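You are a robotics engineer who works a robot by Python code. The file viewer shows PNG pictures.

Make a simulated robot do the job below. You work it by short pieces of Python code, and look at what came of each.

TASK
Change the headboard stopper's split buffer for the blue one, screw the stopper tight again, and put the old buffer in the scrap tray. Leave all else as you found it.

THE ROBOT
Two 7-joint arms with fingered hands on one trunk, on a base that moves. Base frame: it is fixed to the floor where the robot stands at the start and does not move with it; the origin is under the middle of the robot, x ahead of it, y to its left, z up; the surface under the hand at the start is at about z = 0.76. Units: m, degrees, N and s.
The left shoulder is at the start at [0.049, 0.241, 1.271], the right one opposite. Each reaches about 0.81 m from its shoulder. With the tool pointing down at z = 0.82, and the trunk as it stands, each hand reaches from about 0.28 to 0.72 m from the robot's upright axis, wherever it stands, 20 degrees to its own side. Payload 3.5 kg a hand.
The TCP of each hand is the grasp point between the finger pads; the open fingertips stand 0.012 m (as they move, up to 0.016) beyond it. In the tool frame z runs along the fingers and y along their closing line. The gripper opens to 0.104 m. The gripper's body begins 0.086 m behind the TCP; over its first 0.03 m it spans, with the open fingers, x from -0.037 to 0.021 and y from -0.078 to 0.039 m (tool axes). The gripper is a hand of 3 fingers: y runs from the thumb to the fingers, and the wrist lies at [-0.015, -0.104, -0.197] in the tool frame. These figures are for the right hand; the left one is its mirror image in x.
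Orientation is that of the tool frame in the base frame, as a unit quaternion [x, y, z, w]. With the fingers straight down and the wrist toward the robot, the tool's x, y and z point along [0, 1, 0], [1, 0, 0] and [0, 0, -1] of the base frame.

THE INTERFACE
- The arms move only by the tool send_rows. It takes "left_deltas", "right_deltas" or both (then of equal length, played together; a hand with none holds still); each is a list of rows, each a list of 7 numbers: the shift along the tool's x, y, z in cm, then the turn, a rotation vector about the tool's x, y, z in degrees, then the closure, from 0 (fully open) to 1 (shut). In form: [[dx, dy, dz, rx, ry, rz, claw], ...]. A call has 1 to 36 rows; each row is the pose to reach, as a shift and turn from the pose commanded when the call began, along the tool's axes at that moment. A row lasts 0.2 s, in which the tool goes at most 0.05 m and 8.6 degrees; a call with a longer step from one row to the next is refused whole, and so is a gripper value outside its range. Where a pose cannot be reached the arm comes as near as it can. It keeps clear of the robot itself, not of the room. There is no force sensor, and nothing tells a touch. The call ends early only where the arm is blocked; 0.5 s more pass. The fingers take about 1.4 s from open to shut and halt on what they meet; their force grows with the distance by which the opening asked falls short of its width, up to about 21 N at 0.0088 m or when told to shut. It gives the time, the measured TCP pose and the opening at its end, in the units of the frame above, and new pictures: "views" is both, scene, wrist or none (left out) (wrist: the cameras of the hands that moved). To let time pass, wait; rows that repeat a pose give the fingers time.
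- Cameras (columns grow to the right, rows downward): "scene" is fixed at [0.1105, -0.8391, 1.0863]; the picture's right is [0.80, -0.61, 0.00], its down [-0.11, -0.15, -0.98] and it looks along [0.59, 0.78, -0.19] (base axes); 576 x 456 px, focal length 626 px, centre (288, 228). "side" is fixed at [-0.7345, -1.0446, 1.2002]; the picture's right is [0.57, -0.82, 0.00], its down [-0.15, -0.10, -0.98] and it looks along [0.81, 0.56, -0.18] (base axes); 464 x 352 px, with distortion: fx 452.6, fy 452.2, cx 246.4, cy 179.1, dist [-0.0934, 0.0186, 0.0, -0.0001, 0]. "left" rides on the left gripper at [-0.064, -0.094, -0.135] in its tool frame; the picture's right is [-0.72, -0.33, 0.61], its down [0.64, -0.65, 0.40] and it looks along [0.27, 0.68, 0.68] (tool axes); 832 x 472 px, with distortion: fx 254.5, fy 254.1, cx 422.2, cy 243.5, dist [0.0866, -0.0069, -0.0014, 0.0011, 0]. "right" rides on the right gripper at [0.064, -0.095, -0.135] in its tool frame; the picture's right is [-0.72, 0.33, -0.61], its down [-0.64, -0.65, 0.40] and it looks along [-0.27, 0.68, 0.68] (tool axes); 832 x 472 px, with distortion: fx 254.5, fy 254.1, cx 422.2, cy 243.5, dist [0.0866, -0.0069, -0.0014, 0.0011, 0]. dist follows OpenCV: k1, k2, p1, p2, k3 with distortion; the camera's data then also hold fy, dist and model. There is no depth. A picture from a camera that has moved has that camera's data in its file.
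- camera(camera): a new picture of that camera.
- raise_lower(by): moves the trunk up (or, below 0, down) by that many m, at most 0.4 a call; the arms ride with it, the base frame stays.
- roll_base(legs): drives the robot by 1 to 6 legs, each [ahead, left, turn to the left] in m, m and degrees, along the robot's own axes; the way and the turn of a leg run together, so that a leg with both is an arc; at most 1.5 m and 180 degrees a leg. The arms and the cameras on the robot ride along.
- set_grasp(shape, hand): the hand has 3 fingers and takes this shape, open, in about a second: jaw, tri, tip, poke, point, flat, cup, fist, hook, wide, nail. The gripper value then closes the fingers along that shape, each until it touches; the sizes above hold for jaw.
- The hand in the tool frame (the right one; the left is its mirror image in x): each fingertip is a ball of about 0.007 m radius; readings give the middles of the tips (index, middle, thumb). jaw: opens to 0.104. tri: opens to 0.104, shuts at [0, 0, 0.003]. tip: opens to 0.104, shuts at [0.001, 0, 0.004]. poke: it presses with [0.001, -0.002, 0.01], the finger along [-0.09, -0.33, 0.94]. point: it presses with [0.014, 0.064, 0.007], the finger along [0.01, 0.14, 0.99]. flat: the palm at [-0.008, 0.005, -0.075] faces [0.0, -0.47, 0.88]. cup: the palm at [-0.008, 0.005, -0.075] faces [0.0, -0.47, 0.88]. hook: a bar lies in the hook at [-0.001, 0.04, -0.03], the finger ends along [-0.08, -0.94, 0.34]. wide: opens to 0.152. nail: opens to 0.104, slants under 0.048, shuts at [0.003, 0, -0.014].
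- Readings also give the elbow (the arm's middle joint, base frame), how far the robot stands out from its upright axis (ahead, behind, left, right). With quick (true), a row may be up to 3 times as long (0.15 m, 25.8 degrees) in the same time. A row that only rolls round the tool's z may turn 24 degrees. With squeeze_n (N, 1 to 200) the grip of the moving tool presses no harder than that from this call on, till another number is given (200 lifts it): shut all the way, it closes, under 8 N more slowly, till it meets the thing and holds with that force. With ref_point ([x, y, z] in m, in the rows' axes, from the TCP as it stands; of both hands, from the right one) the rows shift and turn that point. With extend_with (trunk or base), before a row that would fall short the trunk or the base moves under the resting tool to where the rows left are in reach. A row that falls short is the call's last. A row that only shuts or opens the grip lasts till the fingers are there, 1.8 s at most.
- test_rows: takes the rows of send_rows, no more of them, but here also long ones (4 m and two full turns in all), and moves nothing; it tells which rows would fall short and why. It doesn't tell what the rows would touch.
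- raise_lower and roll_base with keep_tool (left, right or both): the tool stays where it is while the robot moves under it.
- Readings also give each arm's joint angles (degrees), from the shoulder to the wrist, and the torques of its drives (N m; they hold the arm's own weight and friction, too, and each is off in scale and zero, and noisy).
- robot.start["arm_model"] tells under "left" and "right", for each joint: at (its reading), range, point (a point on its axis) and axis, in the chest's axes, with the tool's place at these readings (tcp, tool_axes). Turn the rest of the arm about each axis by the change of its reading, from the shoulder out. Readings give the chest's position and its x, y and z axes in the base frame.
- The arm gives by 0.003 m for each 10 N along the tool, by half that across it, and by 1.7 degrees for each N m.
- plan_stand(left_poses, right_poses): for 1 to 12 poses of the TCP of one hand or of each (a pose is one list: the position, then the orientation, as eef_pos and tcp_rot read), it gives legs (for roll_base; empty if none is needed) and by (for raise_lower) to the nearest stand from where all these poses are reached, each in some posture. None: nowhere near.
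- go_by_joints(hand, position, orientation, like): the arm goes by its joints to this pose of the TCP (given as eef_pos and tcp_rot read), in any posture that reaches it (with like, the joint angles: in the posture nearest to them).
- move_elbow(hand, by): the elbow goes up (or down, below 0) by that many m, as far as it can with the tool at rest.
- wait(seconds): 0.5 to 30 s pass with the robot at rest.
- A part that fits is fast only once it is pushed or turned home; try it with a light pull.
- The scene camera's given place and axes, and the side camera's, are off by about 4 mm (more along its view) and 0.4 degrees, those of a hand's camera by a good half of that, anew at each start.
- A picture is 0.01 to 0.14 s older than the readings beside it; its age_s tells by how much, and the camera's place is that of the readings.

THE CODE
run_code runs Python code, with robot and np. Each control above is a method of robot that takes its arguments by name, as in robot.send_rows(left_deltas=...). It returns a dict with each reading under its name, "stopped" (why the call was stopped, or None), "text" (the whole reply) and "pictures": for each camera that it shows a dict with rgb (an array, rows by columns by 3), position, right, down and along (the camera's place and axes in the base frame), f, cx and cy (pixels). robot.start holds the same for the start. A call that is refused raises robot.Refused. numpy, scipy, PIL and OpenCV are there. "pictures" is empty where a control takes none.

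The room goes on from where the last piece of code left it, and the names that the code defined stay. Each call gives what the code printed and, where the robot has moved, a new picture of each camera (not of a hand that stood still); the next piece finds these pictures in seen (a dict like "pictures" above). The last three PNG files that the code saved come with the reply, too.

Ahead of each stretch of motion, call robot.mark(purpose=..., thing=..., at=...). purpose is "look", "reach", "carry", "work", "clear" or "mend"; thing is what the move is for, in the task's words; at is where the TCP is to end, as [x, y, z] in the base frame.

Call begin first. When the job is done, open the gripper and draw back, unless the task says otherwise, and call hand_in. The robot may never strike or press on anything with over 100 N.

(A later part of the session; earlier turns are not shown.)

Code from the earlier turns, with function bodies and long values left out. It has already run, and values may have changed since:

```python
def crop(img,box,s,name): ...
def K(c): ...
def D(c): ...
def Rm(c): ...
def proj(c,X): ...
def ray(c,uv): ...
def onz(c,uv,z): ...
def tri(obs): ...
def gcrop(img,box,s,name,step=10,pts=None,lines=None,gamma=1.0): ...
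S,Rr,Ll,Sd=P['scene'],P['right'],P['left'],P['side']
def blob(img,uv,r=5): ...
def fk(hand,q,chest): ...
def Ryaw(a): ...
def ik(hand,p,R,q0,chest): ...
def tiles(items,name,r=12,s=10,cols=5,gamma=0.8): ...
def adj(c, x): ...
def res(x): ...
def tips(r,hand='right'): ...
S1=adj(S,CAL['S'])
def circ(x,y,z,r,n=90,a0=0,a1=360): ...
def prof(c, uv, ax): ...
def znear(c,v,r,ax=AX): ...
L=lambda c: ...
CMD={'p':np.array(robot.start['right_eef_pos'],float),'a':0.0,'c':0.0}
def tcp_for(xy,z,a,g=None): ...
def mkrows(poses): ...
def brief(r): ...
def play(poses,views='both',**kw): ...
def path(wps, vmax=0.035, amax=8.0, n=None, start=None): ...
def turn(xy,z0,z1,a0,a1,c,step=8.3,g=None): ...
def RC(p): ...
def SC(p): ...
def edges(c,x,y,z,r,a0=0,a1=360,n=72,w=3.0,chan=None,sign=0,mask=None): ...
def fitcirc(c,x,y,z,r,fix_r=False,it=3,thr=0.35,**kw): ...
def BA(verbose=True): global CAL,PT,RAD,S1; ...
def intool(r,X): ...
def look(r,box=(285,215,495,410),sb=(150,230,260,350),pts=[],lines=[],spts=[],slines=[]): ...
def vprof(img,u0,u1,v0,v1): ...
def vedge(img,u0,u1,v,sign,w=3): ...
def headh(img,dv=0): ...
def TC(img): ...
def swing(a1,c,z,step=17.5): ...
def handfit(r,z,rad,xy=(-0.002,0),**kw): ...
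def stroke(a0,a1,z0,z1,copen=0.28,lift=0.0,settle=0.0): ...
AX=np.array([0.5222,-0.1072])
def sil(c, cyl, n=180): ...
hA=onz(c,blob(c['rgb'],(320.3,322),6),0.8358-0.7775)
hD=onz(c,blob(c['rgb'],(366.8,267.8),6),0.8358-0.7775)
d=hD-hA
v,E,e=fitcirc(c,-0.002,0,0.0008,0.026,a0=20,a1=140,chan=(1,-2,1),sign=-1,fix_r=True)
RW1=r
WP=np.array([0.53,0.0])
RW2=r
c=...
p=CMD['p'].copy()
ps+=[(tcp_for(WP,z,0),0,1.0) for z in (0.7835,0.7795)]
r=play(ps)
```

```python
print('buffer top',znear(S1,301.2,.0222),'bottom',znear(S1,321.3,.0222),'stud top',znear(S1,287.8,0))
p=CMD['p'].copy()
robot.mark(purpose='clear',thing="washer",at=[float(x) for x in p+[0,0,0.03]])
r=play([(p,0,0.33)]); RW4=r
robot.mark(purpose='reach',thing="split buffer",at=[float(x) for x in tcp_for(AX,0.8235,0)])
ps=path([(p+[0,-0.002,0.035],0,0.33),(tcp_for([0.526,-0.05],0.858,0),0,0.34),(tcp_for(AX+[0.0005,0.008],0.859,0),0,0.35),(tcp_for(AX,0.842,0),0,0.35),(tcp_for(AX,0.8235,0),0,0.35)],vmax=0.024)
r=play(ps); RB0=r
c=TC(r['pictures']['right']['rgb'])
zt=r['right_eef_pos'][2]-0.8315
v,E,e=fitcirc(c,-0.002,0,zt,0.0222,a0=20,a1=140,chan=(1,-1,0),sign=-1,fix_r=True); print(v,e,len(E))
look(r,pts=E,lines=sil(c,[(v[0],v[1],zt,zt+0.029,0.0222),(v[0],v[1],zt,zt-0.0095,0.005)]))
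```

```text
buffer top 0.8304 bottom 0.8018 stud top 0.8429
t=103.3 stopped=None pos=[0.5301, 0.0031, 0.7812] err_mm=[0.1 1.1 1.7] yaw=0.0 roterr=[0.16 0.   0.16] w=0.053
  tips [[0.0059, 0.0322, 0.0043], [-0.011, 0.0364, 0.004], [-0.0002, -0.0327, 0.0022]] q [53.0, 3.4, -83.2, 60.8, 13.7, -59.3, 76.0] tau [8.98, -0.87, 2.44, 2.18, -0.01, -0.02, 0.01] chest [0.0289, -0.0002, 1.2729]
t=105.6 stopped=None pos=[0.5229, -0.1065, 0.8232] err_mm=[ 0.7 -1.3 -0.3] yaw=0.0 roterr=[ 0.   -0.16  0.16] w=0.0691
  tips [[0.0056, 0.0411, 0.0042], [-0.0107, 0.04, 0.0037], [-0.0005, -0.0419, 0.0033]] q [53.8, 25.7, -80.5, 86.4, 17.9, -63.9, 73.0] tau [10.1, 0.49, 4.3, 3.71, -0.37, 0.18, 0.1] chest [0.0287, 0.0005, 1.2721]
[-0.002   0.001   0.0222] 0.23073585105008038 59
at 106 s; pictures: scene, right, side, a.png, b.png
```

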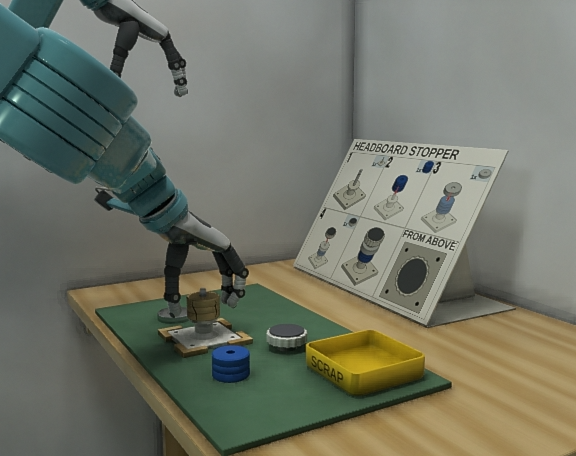

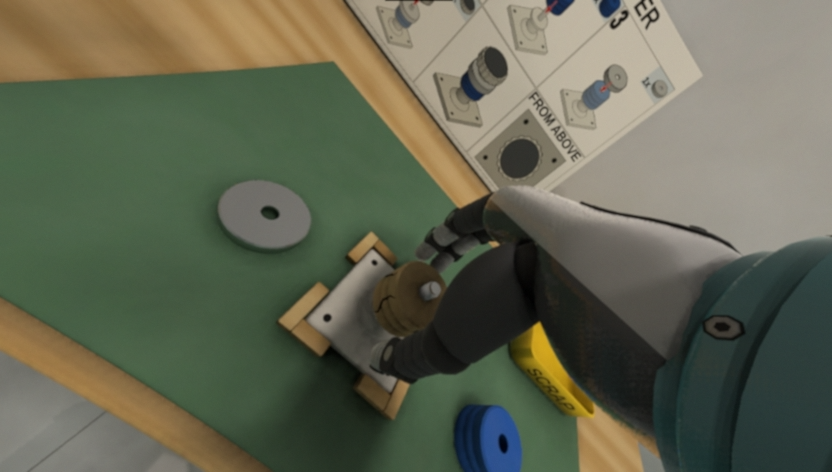

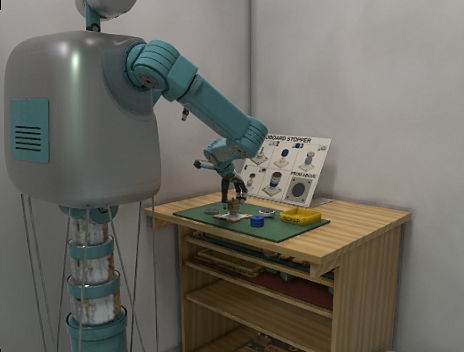

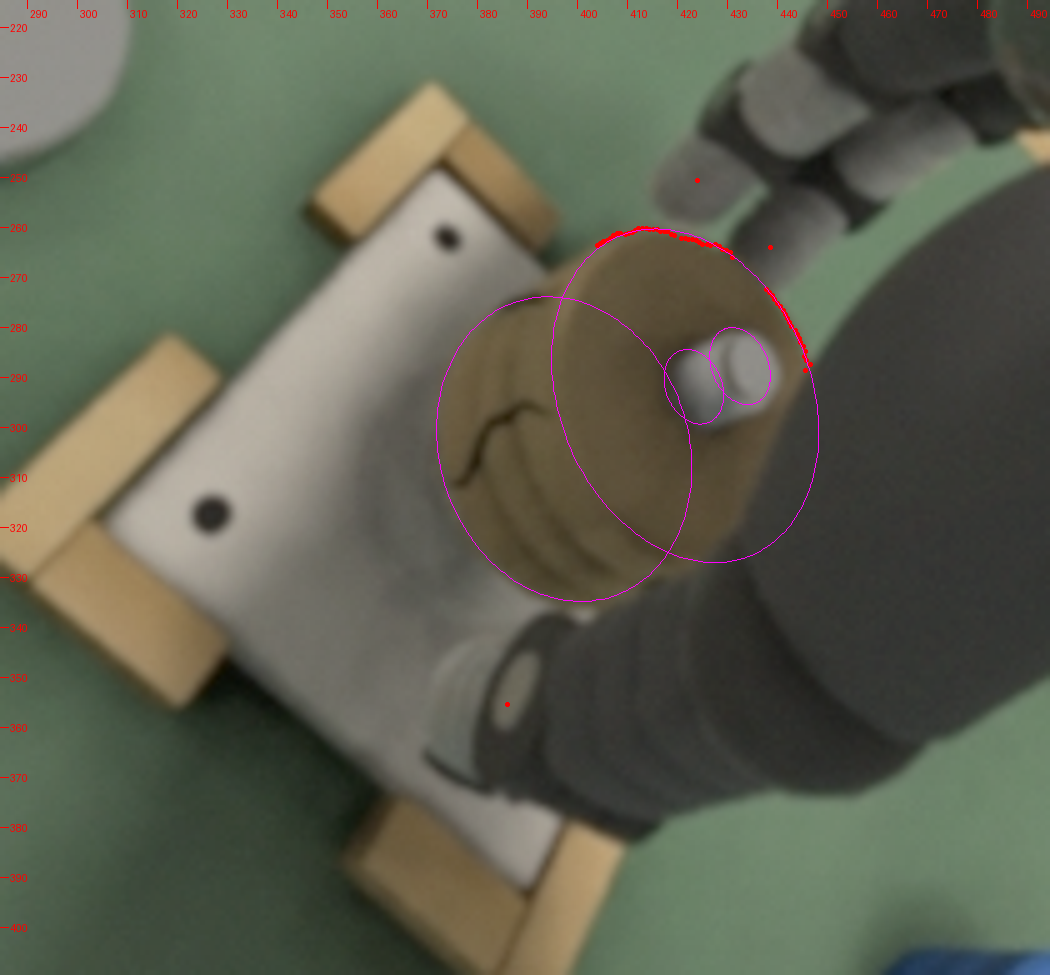

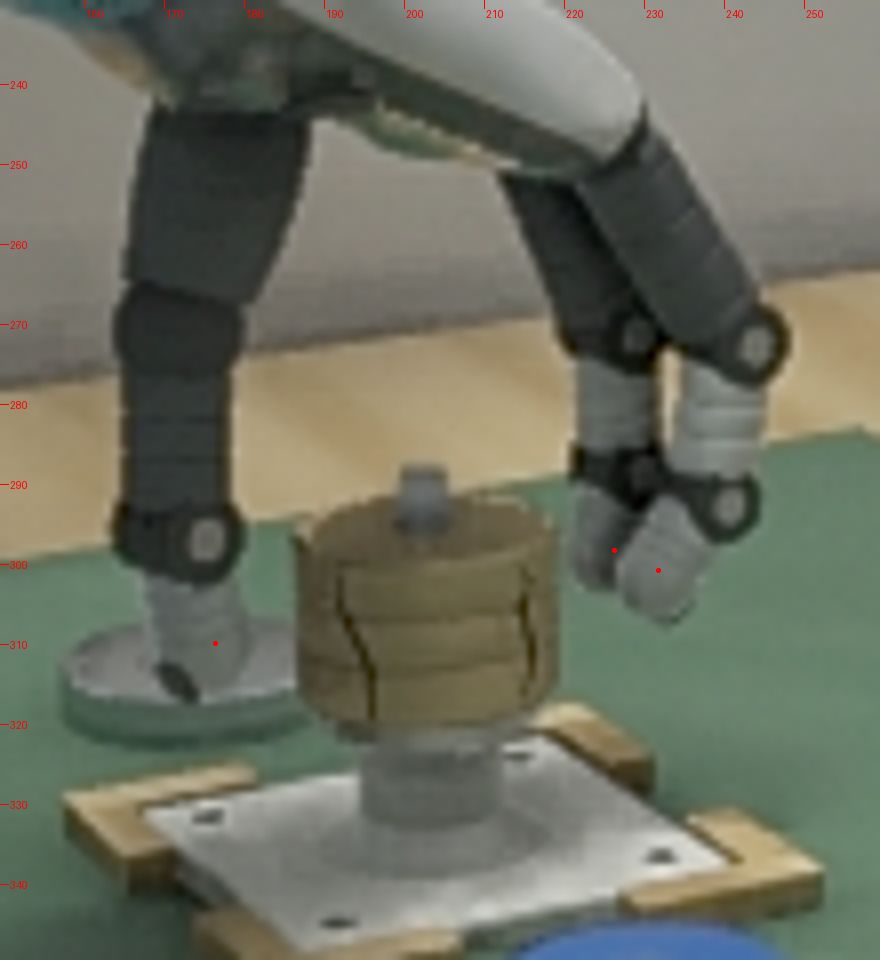

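```python
p=CMD['p']+np.array([0.0005,0,0])
r=play([(p,0,0.42),(p,0,1.0)],squeeze_n=15); RB1=r
TRAY=np.array([0.624,-0.317])
robot.mark(purpose='carry',thing="split buffer",at=[float(x) for x in tcp_for(TRAY,0.793,0)])
r=play([(p+[0,0,dz],0,1.0) for dz in (0.003,0.010,0.019,0.028,0.036)]); RB2=r
gcrop(RB1['pictures']['right']['rgb'],(285,215,495,410),5,'c.png',gamma=0.7)
look(r)
```

```text
t=107.8 stopped=None pos=[0.5232, -0.1064, 0.8235] err_mm=[ 0.5 -1.2  0. ] yaw=0.0 roterr=[ 0.   -0.16  0.  ] w=0.0371
  tips [[0.0061, 0.0251, 0.0042], [-0.0102, 0.0254, 0.004], [0.0002, -0.0273, 0.003]] q [53.8, 25.7, -80.5, 86.4, 17.9, -63.9, 73.0] tau [10.69, 0.67, 4.53, 3.92, -0.32, 0.17, 0.06] chest [0.0288, 0.0006, 1.2721]
t=109.2 stopped=None pos=[0.5237, -0.1057, 0.8592] err_mm=[ 1.  -0.5 -0.3] yaw=0.0 roterr=[ 0.   -0.16  0.  ] w=0.0368
  tips [[0.0068, 0.0254, 0.0041], [-0.0102, 0.0254, 0.004], [-0.0015, -0.0283, 0.003]] q [57.0, 27.6, -79.9, 92.1, 21.3, -68.8, 72.5] tau [11.03, 1.28, 4.82, 4.11, -0.3, 0.13, -0.01] chest [0.0288, 0.0006, 1.2721]
at 109 s; pictures: scene, right, side, c.png, a.png, b.png
```

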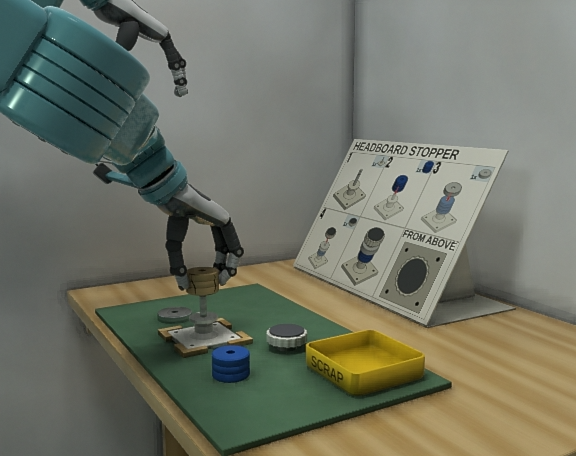

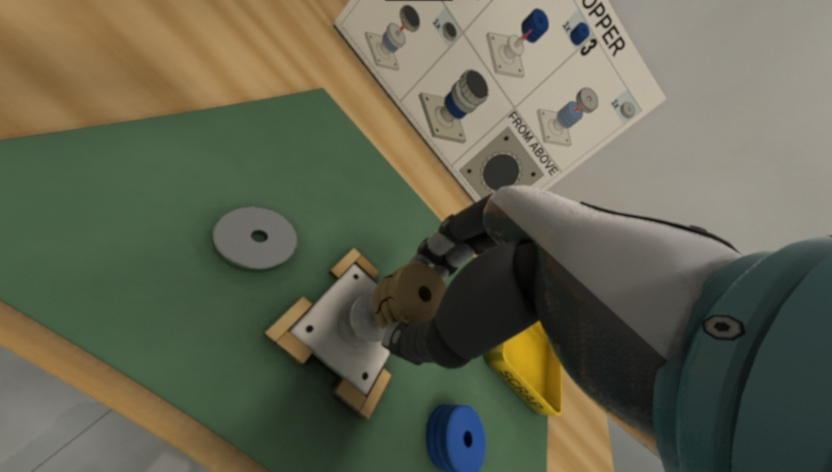

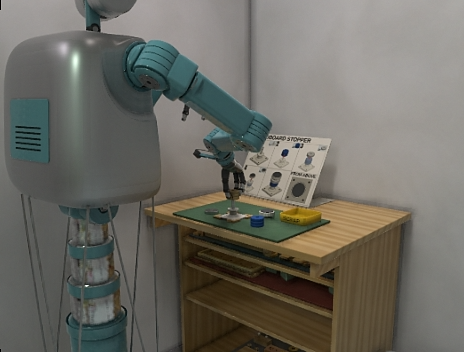

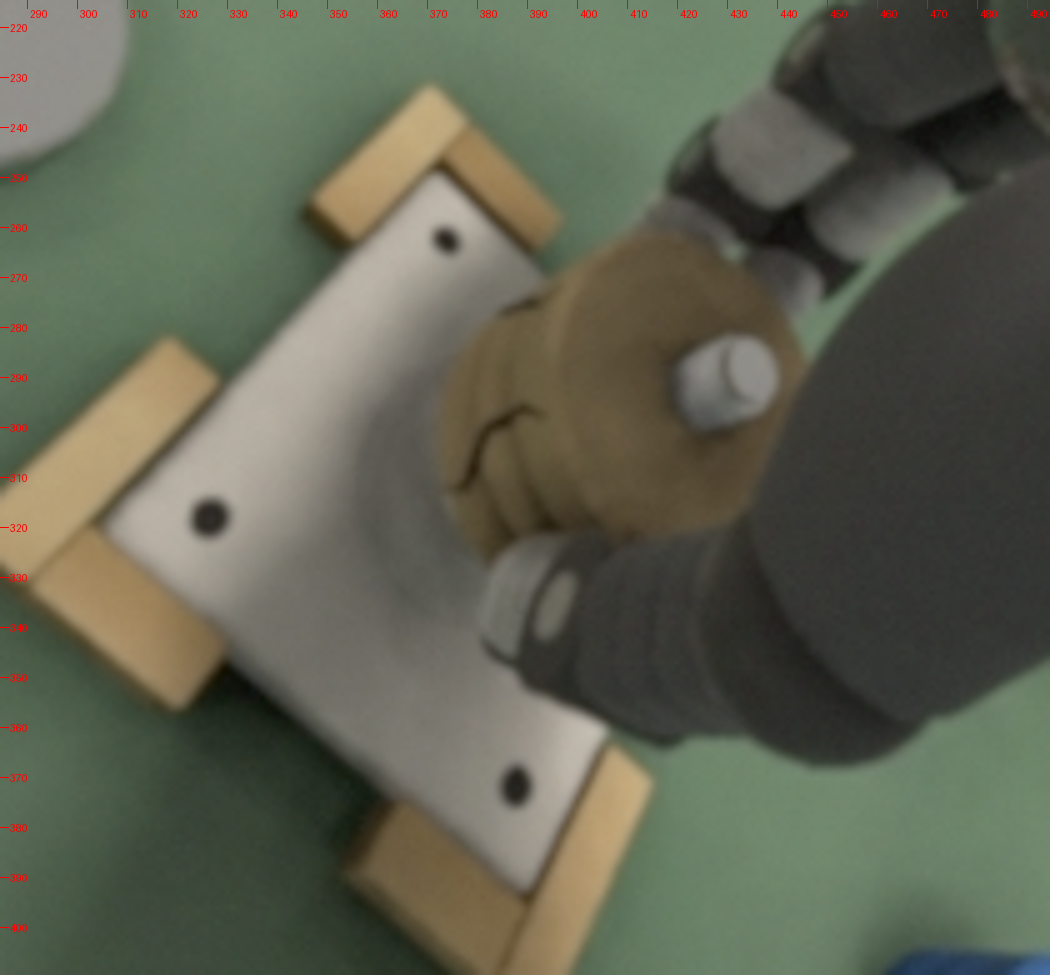

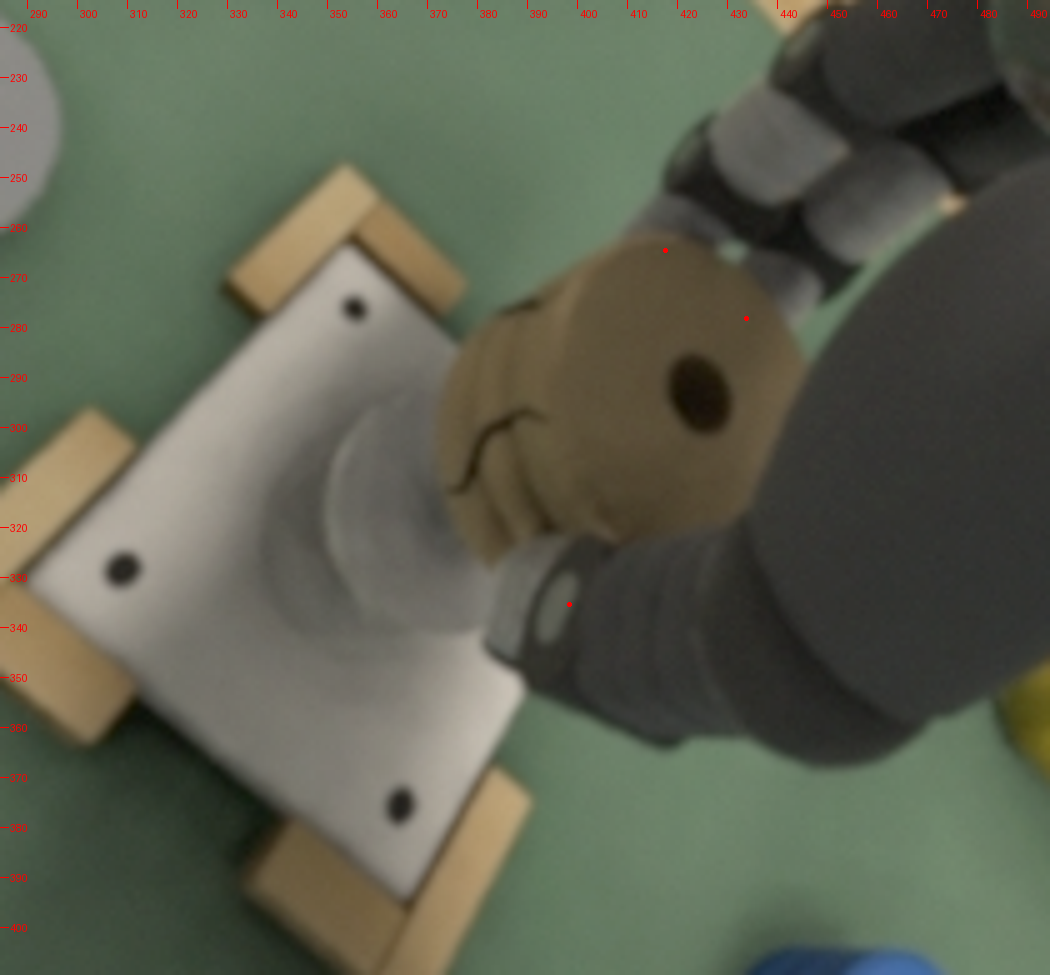

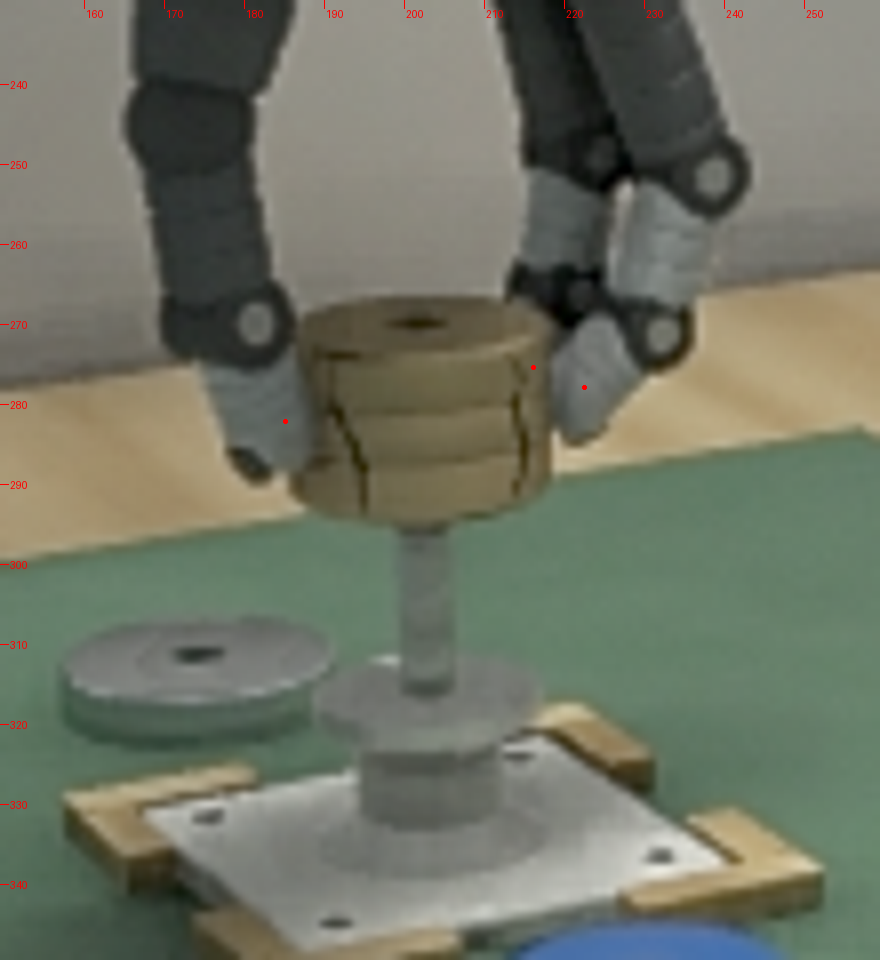

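```python
a=np.array([onz(S1,uv,0.7955) for uv in [(305,343),(370,329),(425,354),(355,374)]])
b=np.array([onz(RC(Rr),uv,0.7955) for uv in [(337,255),(374,222),(412.5,262),(384,302.5)]])
print(a,b,a.mean(0),b.mean(0), [znear(S1,395,0,a[3,:2])])
TRAY=(a.mean(0)+b.mean(0))[:2]/2+np.array([-0.002,0])
p=CMD['p'].copy(); TA=-6
s0=(p+[0,0,0.009],0,1.0)
ps=[s0]+path([(p+[0.004,-0.008,0.019],0,1.0),(np.array([0.575,-0.215,0.874]),-3,1.0),(tcp_for(TRAY+[-0.006,0.014],0.845,TA),TA,1.0),(tcp_for(TRAY,0.806,TA),TA,1.0)],vmax=0.032,start=s0)
ps+=[(tcp_for(TRAY,z,TA),TA,1.0) for z in (0.797,0.7925)]
print(np.array([q[0] for q in ps])); t=robot.test_rows(right_deltas=mkrows(ps))['text']; print(t)
assert 'every row' in t and np.linalg.norm(a.mean(0)-b.mean(0))<0.008
r=play(ps)
look(r,sb=(300,280,430,400))
```

```text
[[ 0.5826 -0.2582  0.7955]
 [ 0.6848 -0.2711  0.7955]
 [ 0.6757 -0.3743  0.7955]
 [ 0.5679 -0.3656  0.7955]] [[ 0.581  -0.2647  0.7955]
 [ 0.6826 -0.2786  0.7955]
 [ 0.6691 -0.3824  0.7955]
 [ 0.5646 -0.3696  0.7955]] [ 0.6278 -0.3173  0.7955] [ 0.6243 -0.3238  0.7955] [np.float64(0.7703)]
[[ 0.5227 -0.1052  0.8685]
 [ 0.5273 -0.1144  0.8785]
 [ 0.5389 -0.1385  0.8781]
 [ 0.5522 -0.1667  0.877 ]
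 [ 0.566  -0.1961  0.8754]
 [ 0.5792 -0.2238  0.8731]
 [ 0.5938 -0.2536  0.8678]
 [ 0.6076 -0.282   0.8588]
 [ 0.6175 -0.3029  0.8466]
 [ 0.6228 -0.3149  0.8228]
 [ 0.6242 -0.3186  0.806 ]
 [ 0.6242 -0.3186  0.797 ]
 [ 0.6242 -0.3186  0.7925]]
every row is in reach
right fingertips at the last pose, as now bent (base frame): [[0.65, -0.314, 0.788], [0.648, -0.332, 0.788], [0.595, -0.317, 0.789]]
t=112.2 stopped=None pos=[0.6232, -0.32, 0.7914] err_mm=[-1.  -1.4 -1.1] yaw=-6.0 roterr=[-0.24  0.09  0.25] w=0.0364
  tips [[0.0058, 0.0251, 0.0041], [-0.0104, 0.0239, 0.004], [0.0003, -0.0298, 0.0027]] q [58.2, 30.9, -76.1, 47.8, 44.2, -33.3, 40.8] tau [12.17, 2.73, 3.55, 1.98, 0.01, 0.48, -0.01] chest [0.0288, 0.0005, 1.2719]
at 112 s; pictures: scene, right, side, a.png, b.png
```

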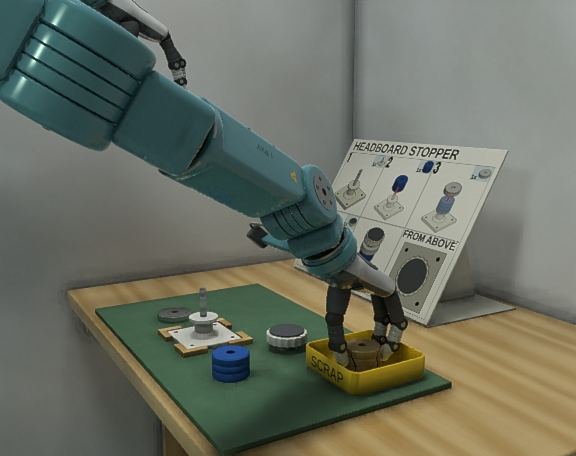

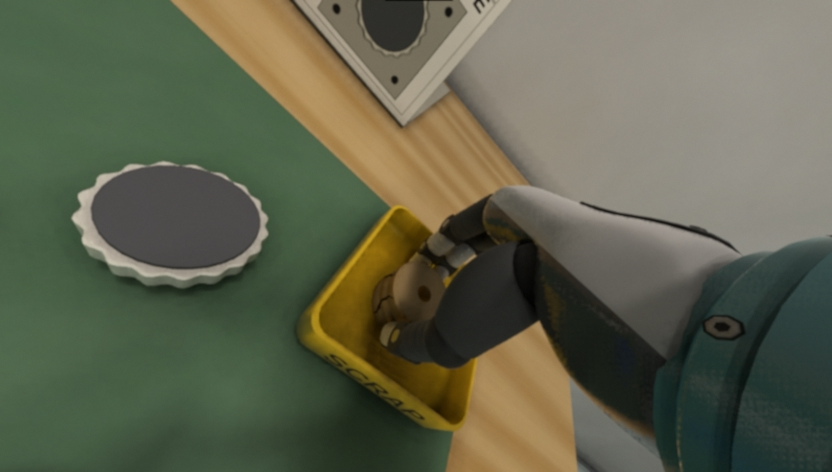

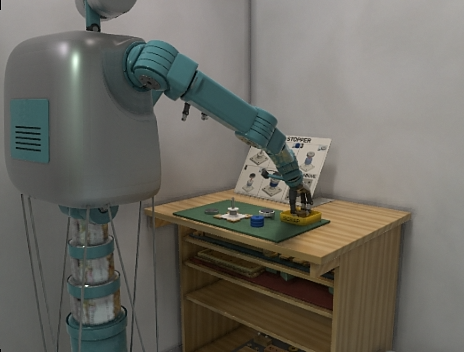

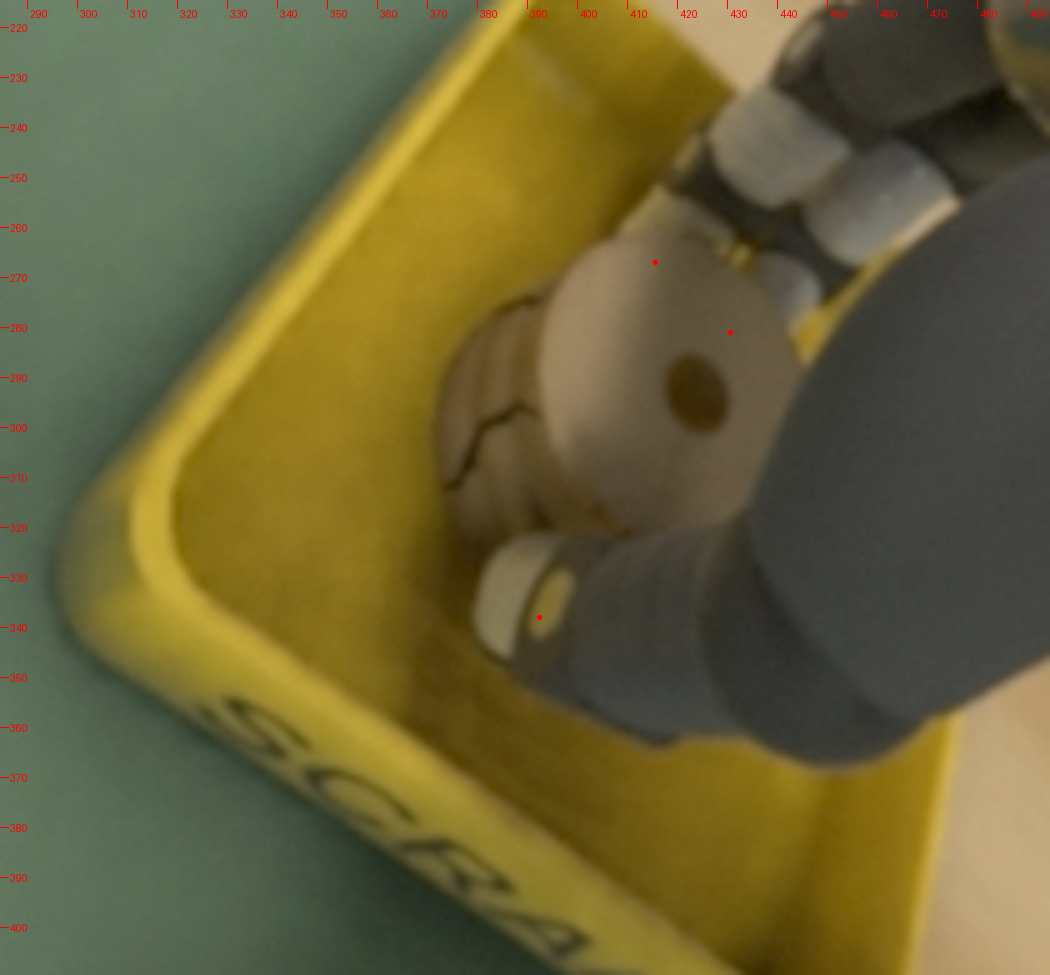

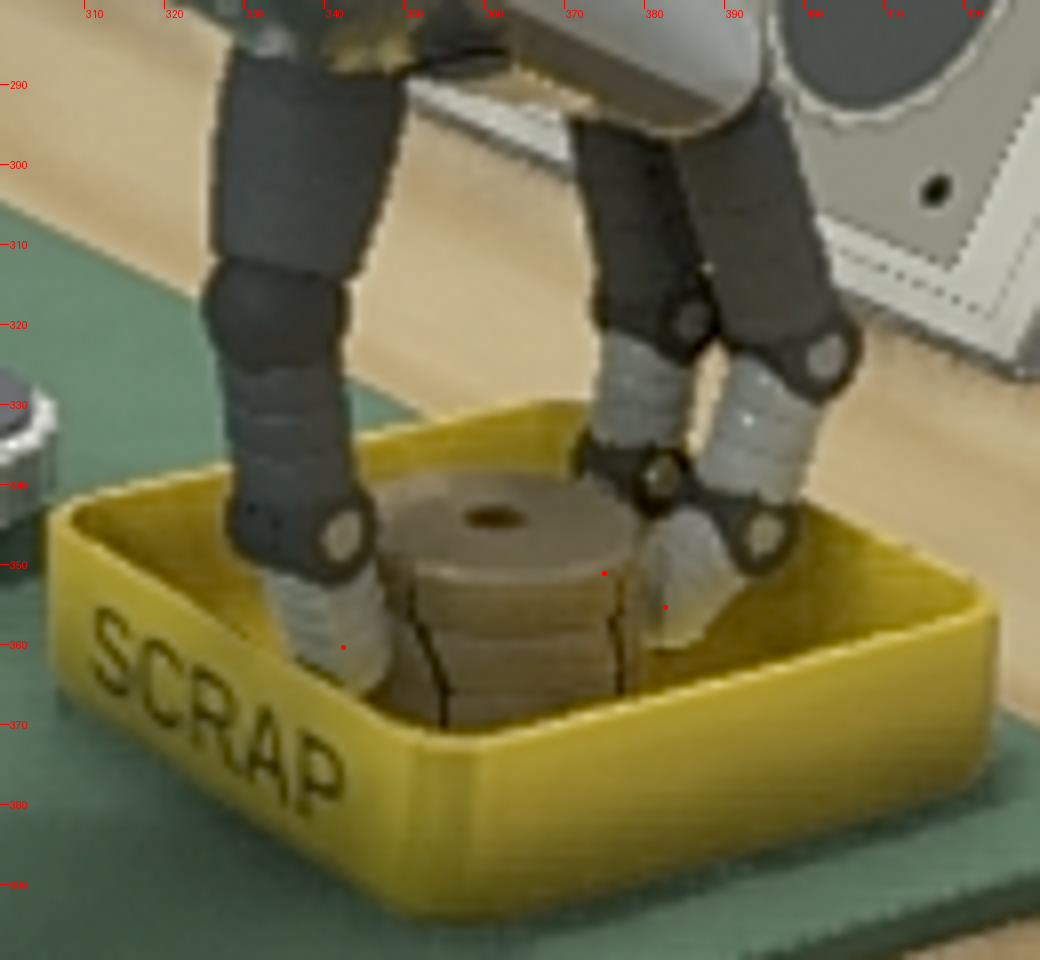

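```python
RT=r
p=CMD['p'].copy()
robot.mark(purpose='clear',thing="split buffer",at=[float(x) for x in p+[0,0,0.035]])
r=play([(p,TA,0.44)],views='none')
BL=np.array([0.4868,-0.2335])
robot.mark(purpose='reach',thing="blue buffer",at=[float(x) for x in tcp_for(BL,0.7905,0)])
ps=path([(p+[-0.002,0.001,0.032],TA,0.43),(np.array([0.575,-0.29,0.843]),-4,0.38),(np.array([0.505,-0.243,0.838]),-1,0.34),(tcp_for(BL,0.816,0),0,0.34),(tcp_for(BL,0.7905,0),0,0.34)],vmax=0.026)
print(np.array([q[0] for q in ps]))
r=play(ps); RN0=r
def holefit(r,z,xy=(-0.002,0),rad=0.0055,**kw):
    c=TC(r['pictures']['right']['rgb']); v,E,e=fitcirc(c,*xy,z,rad,sign=1,**kw); return v,E,e
print('old',holefit(RB2,-0.0075,w=5)[::2])
v,E,e=holefit(r,-0.0075,w=5); print('blue',v,e)
c=TC(r['pictures']['right']['rgb'])
look(r,sb=(175,290,285,400),pts=E,lines=sil(c,[(v[0],v[1],-0.0075,0.0225,0.0225)]))
```

```text
t=114.0 stopped=None pos=[0.6232, -0.3197, 0.7916] err_mm=[-1.  -1.1 -0.9] yaw=-6.0 roterr=[-0.24  0.09  0.25] w=0.0575
  tips [[0.0055, 0.035, 0.0048], [-0.0115, 0.0358, 0.0036], [-0.0003, -0.0367, 0.0034]] q [58.2, 30.9, -76.1, 47.8, 44.1, -33.4, 40.9] tau [12.1, 2.98, 3.39, 1.59, -0.13, 0.44, 0.06] chest [0.0287, 0.0007, 1.2719]
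[[ 0.6239 -0.3184  0.8079]
 [ 0.6206 -0.3167  0.8277]
 [ 0.6007 -0.3053  0.8385]
 [ 0.5751 -0.2901  0.843 ]
 [ 0.5531 -0.2757  0.8426]
 [ 0.5308 -0.2604  0.8413]
 [ 0.5104 -0.2466  0.8389]
 [ 0.4916 -0.2345  0.8276]
 [ 0.4868 -0.2315  0.8042]
 [ 0.4868 -0.2315  0.7905]]
t=116.5 stopped=None pos=[0.4858, -0.2317, 0.7901] err_mm=[-1.  -0.2 -0.4] yaw=0.0 roterr=[ 0.16  0.16 -0.24] w=0.0692
  tips [[0.0062, 0.0415, 0.0046], [-0.0104, 0.0413, 0.0044], [0.0001, -0.0417, 0.0027]] q [45.9, 45.2, -78.2, 94.4, 16.2, -51.5, 71.5] tau [8.2, 3.6, 4.41, 3.47, -0.3, 0.22, 0.06] chest [0.0288, 0.0002, 1.2723]
old (array([-0.0037,  0.0013,  0.0053]), np.float64(0.0669741795297548))
blue [-0.003   0.0019  0.0053] 0.07287350320888016
at 117 s; pictures: scene, right, side, a.png, b.png
```

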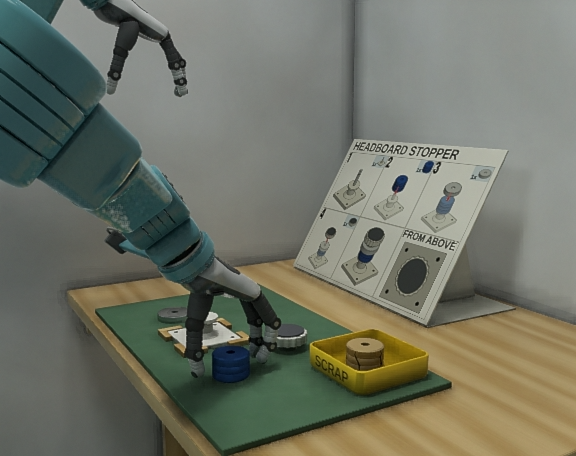

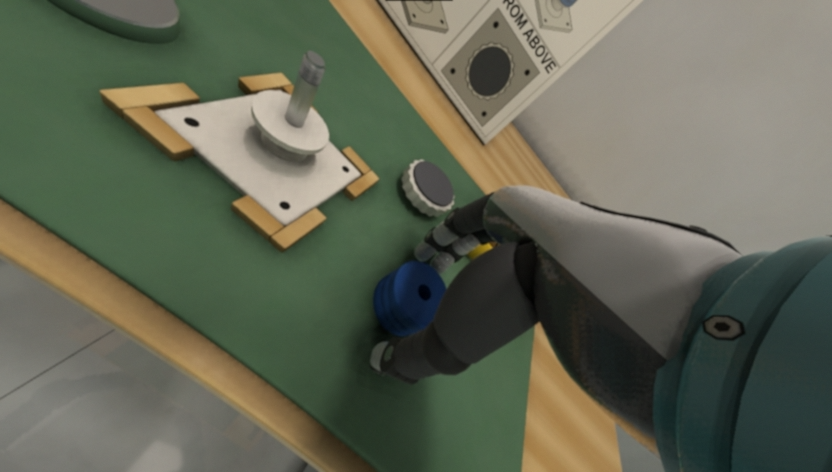

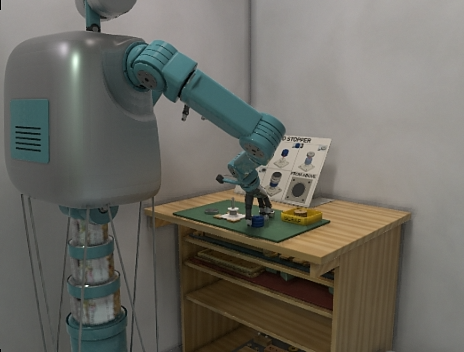

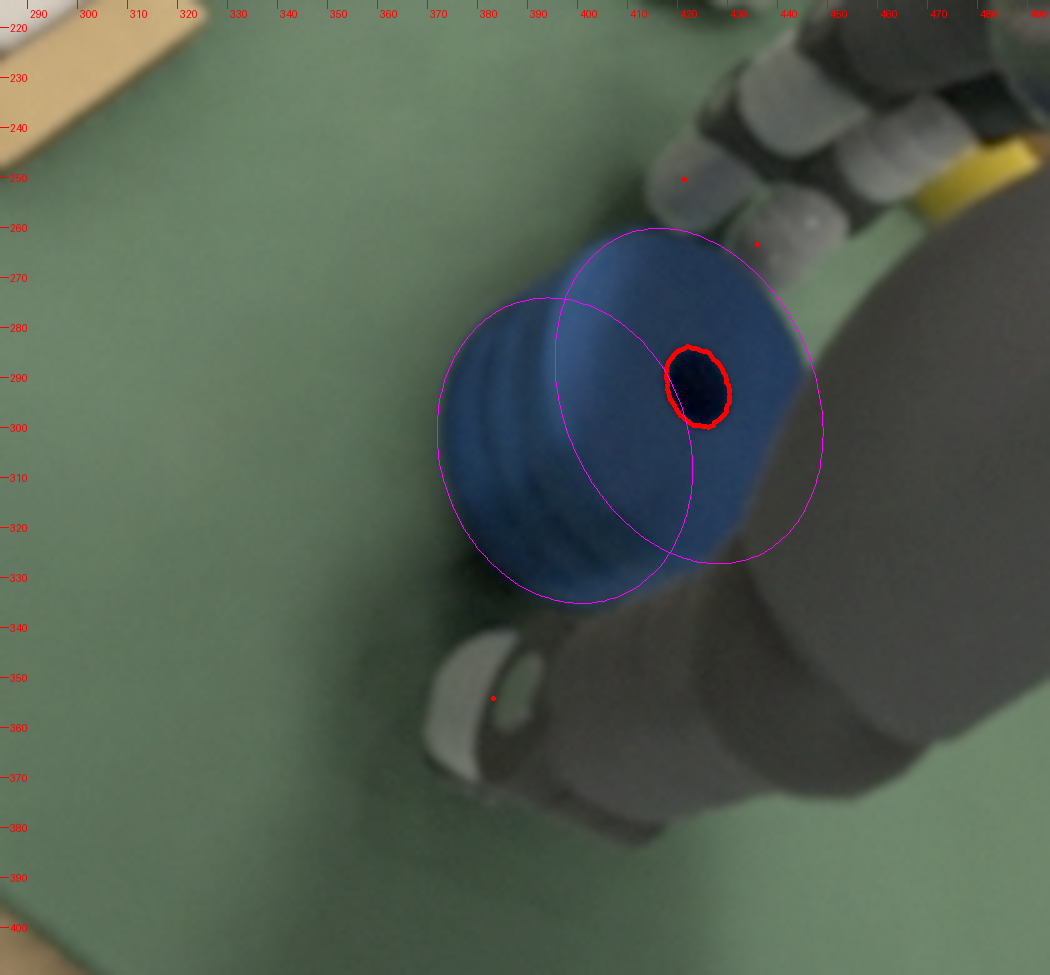

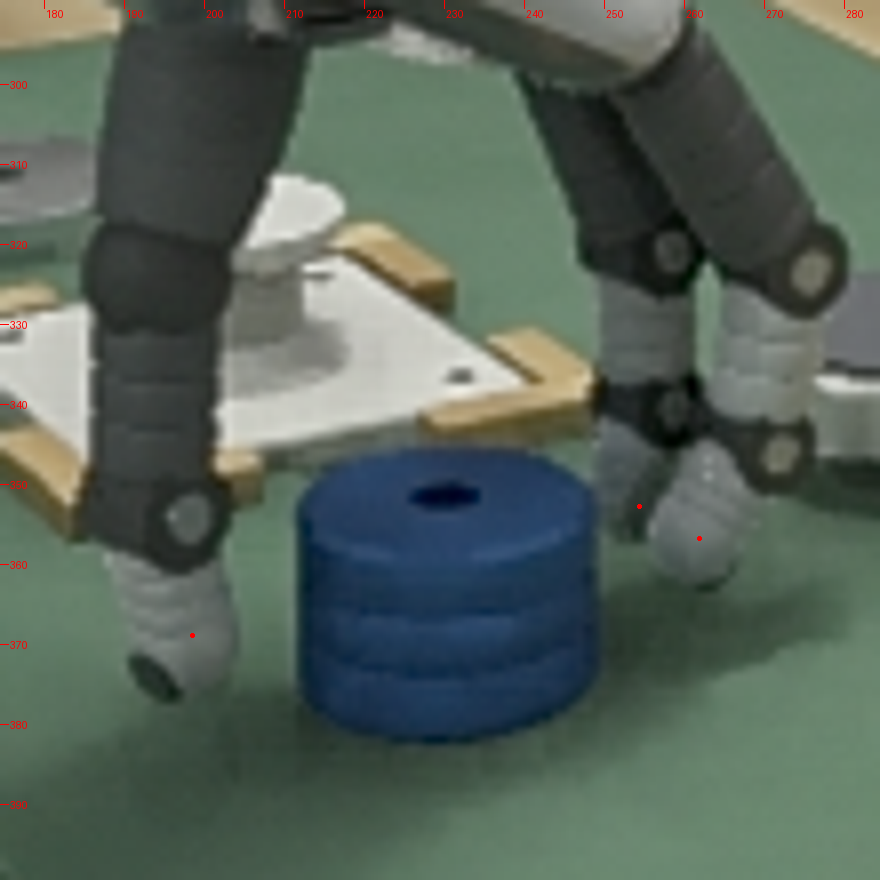

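```python
p=CMD['p']+np.array([0.0008,0,0])
r=play([(p,0,0.42),(p,0,1.0)],squeeze_n=15); RN1=r
vo,_,_=holefit(RB2,-0.0075,w=5); vn,_,_=holefit(r,-0.0075,w=5); print(vo,vn)
ref=RB2['cmd']['p']; d=Ryaw(0)@np.array([*(vo-vn)[:2],0])
goal=np.array([ref[0],ref[1],0.8705])+d; print(goal)
robot.mark(purpose='carry',thing="blue buffer",at=[float(goal[0]),float(goal[1]),0.8235])
ps=path([(p+[0.001,0.004,0.03],0,1.0),(np.array([0.503,-0.18,0.872]),0,1.0),(goal+[-0.004,-0.016,0.009],0,1.0),(goal,0,1.0)],vmax=0.024)
print(np.array([q[0] for q in ps]))
r=play(ps); RN2=r
print(holefit(r,-0.0075,w=5)[::2])
look(r)
```

```text
t=118.7 stopped=None pos=[0.4866, -0.2314, 0.7896] err_mm=[-1.   0.1 -0.9] yaw=0.0 roterr=[ 0.16  0.16 -0.24] w=0.0379
  tips [[0.0062, 0.0263, 0.0046], [-0.0115, 0.0267, 0.0044], [-0.0001, -0.028, 0.0023]] q [45.9, 45.0, -78.1, 93.9, 16.4, -51.3, 71.3] tau [8.61, 3.7, 4.44, 3.55, -0.29, 0.22, 0.08] chest [0.0288, 0.0002, 1.2723]
[-0.0037  0.0013  0.0053] [-0.0037  0.0005  0.0054]
[ 0.5235 -0.1052  0.8705]
[[ 0.4878 -0.2308  0.8025]
 [ 0.4889 -0.2266  0.8238]
 [ 0.4922 -0.2154  0.8443]
 [ 0.4975 -0.1982  0.8621]
 [ 0.5031 -0.1795  0.8721]
 [ 0.5091 -0.1588  0.8763]
 [ 0.5156 -0.1358  0.8789]
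 [ 0.5211 -0.1147  0.8775]
 [ 0.5235 -0.1052  0.8705]]
t=120.9 stopped=None pos=[0.5231, -0.107, 0.8696] err_mm=[-0.4 -1.8 -0.9] yaw=0.0 roterr=[ 0.16  0.16 -0.24] w=0.0379
  tips [[0.0062, 0.0263, 0.0046], [-0.0116, 0.0258, 0.0046], [-0.0001, -0.028, 0.0023]] q [56.3, 27.8, -77.1, 93.7, 21.7, -70.9, 70.7] tau [10.21, 0.99, 4.85, 3.78, -0.43, 0.29, 0.06] chest [0.028, -0.0009, 1.2742]
(array([-0.0037,  0.0007,  0.0053]), np.float64(0.08155431054686488))
at 121 s; pictures: scene, right, side, a.png, b.png
```

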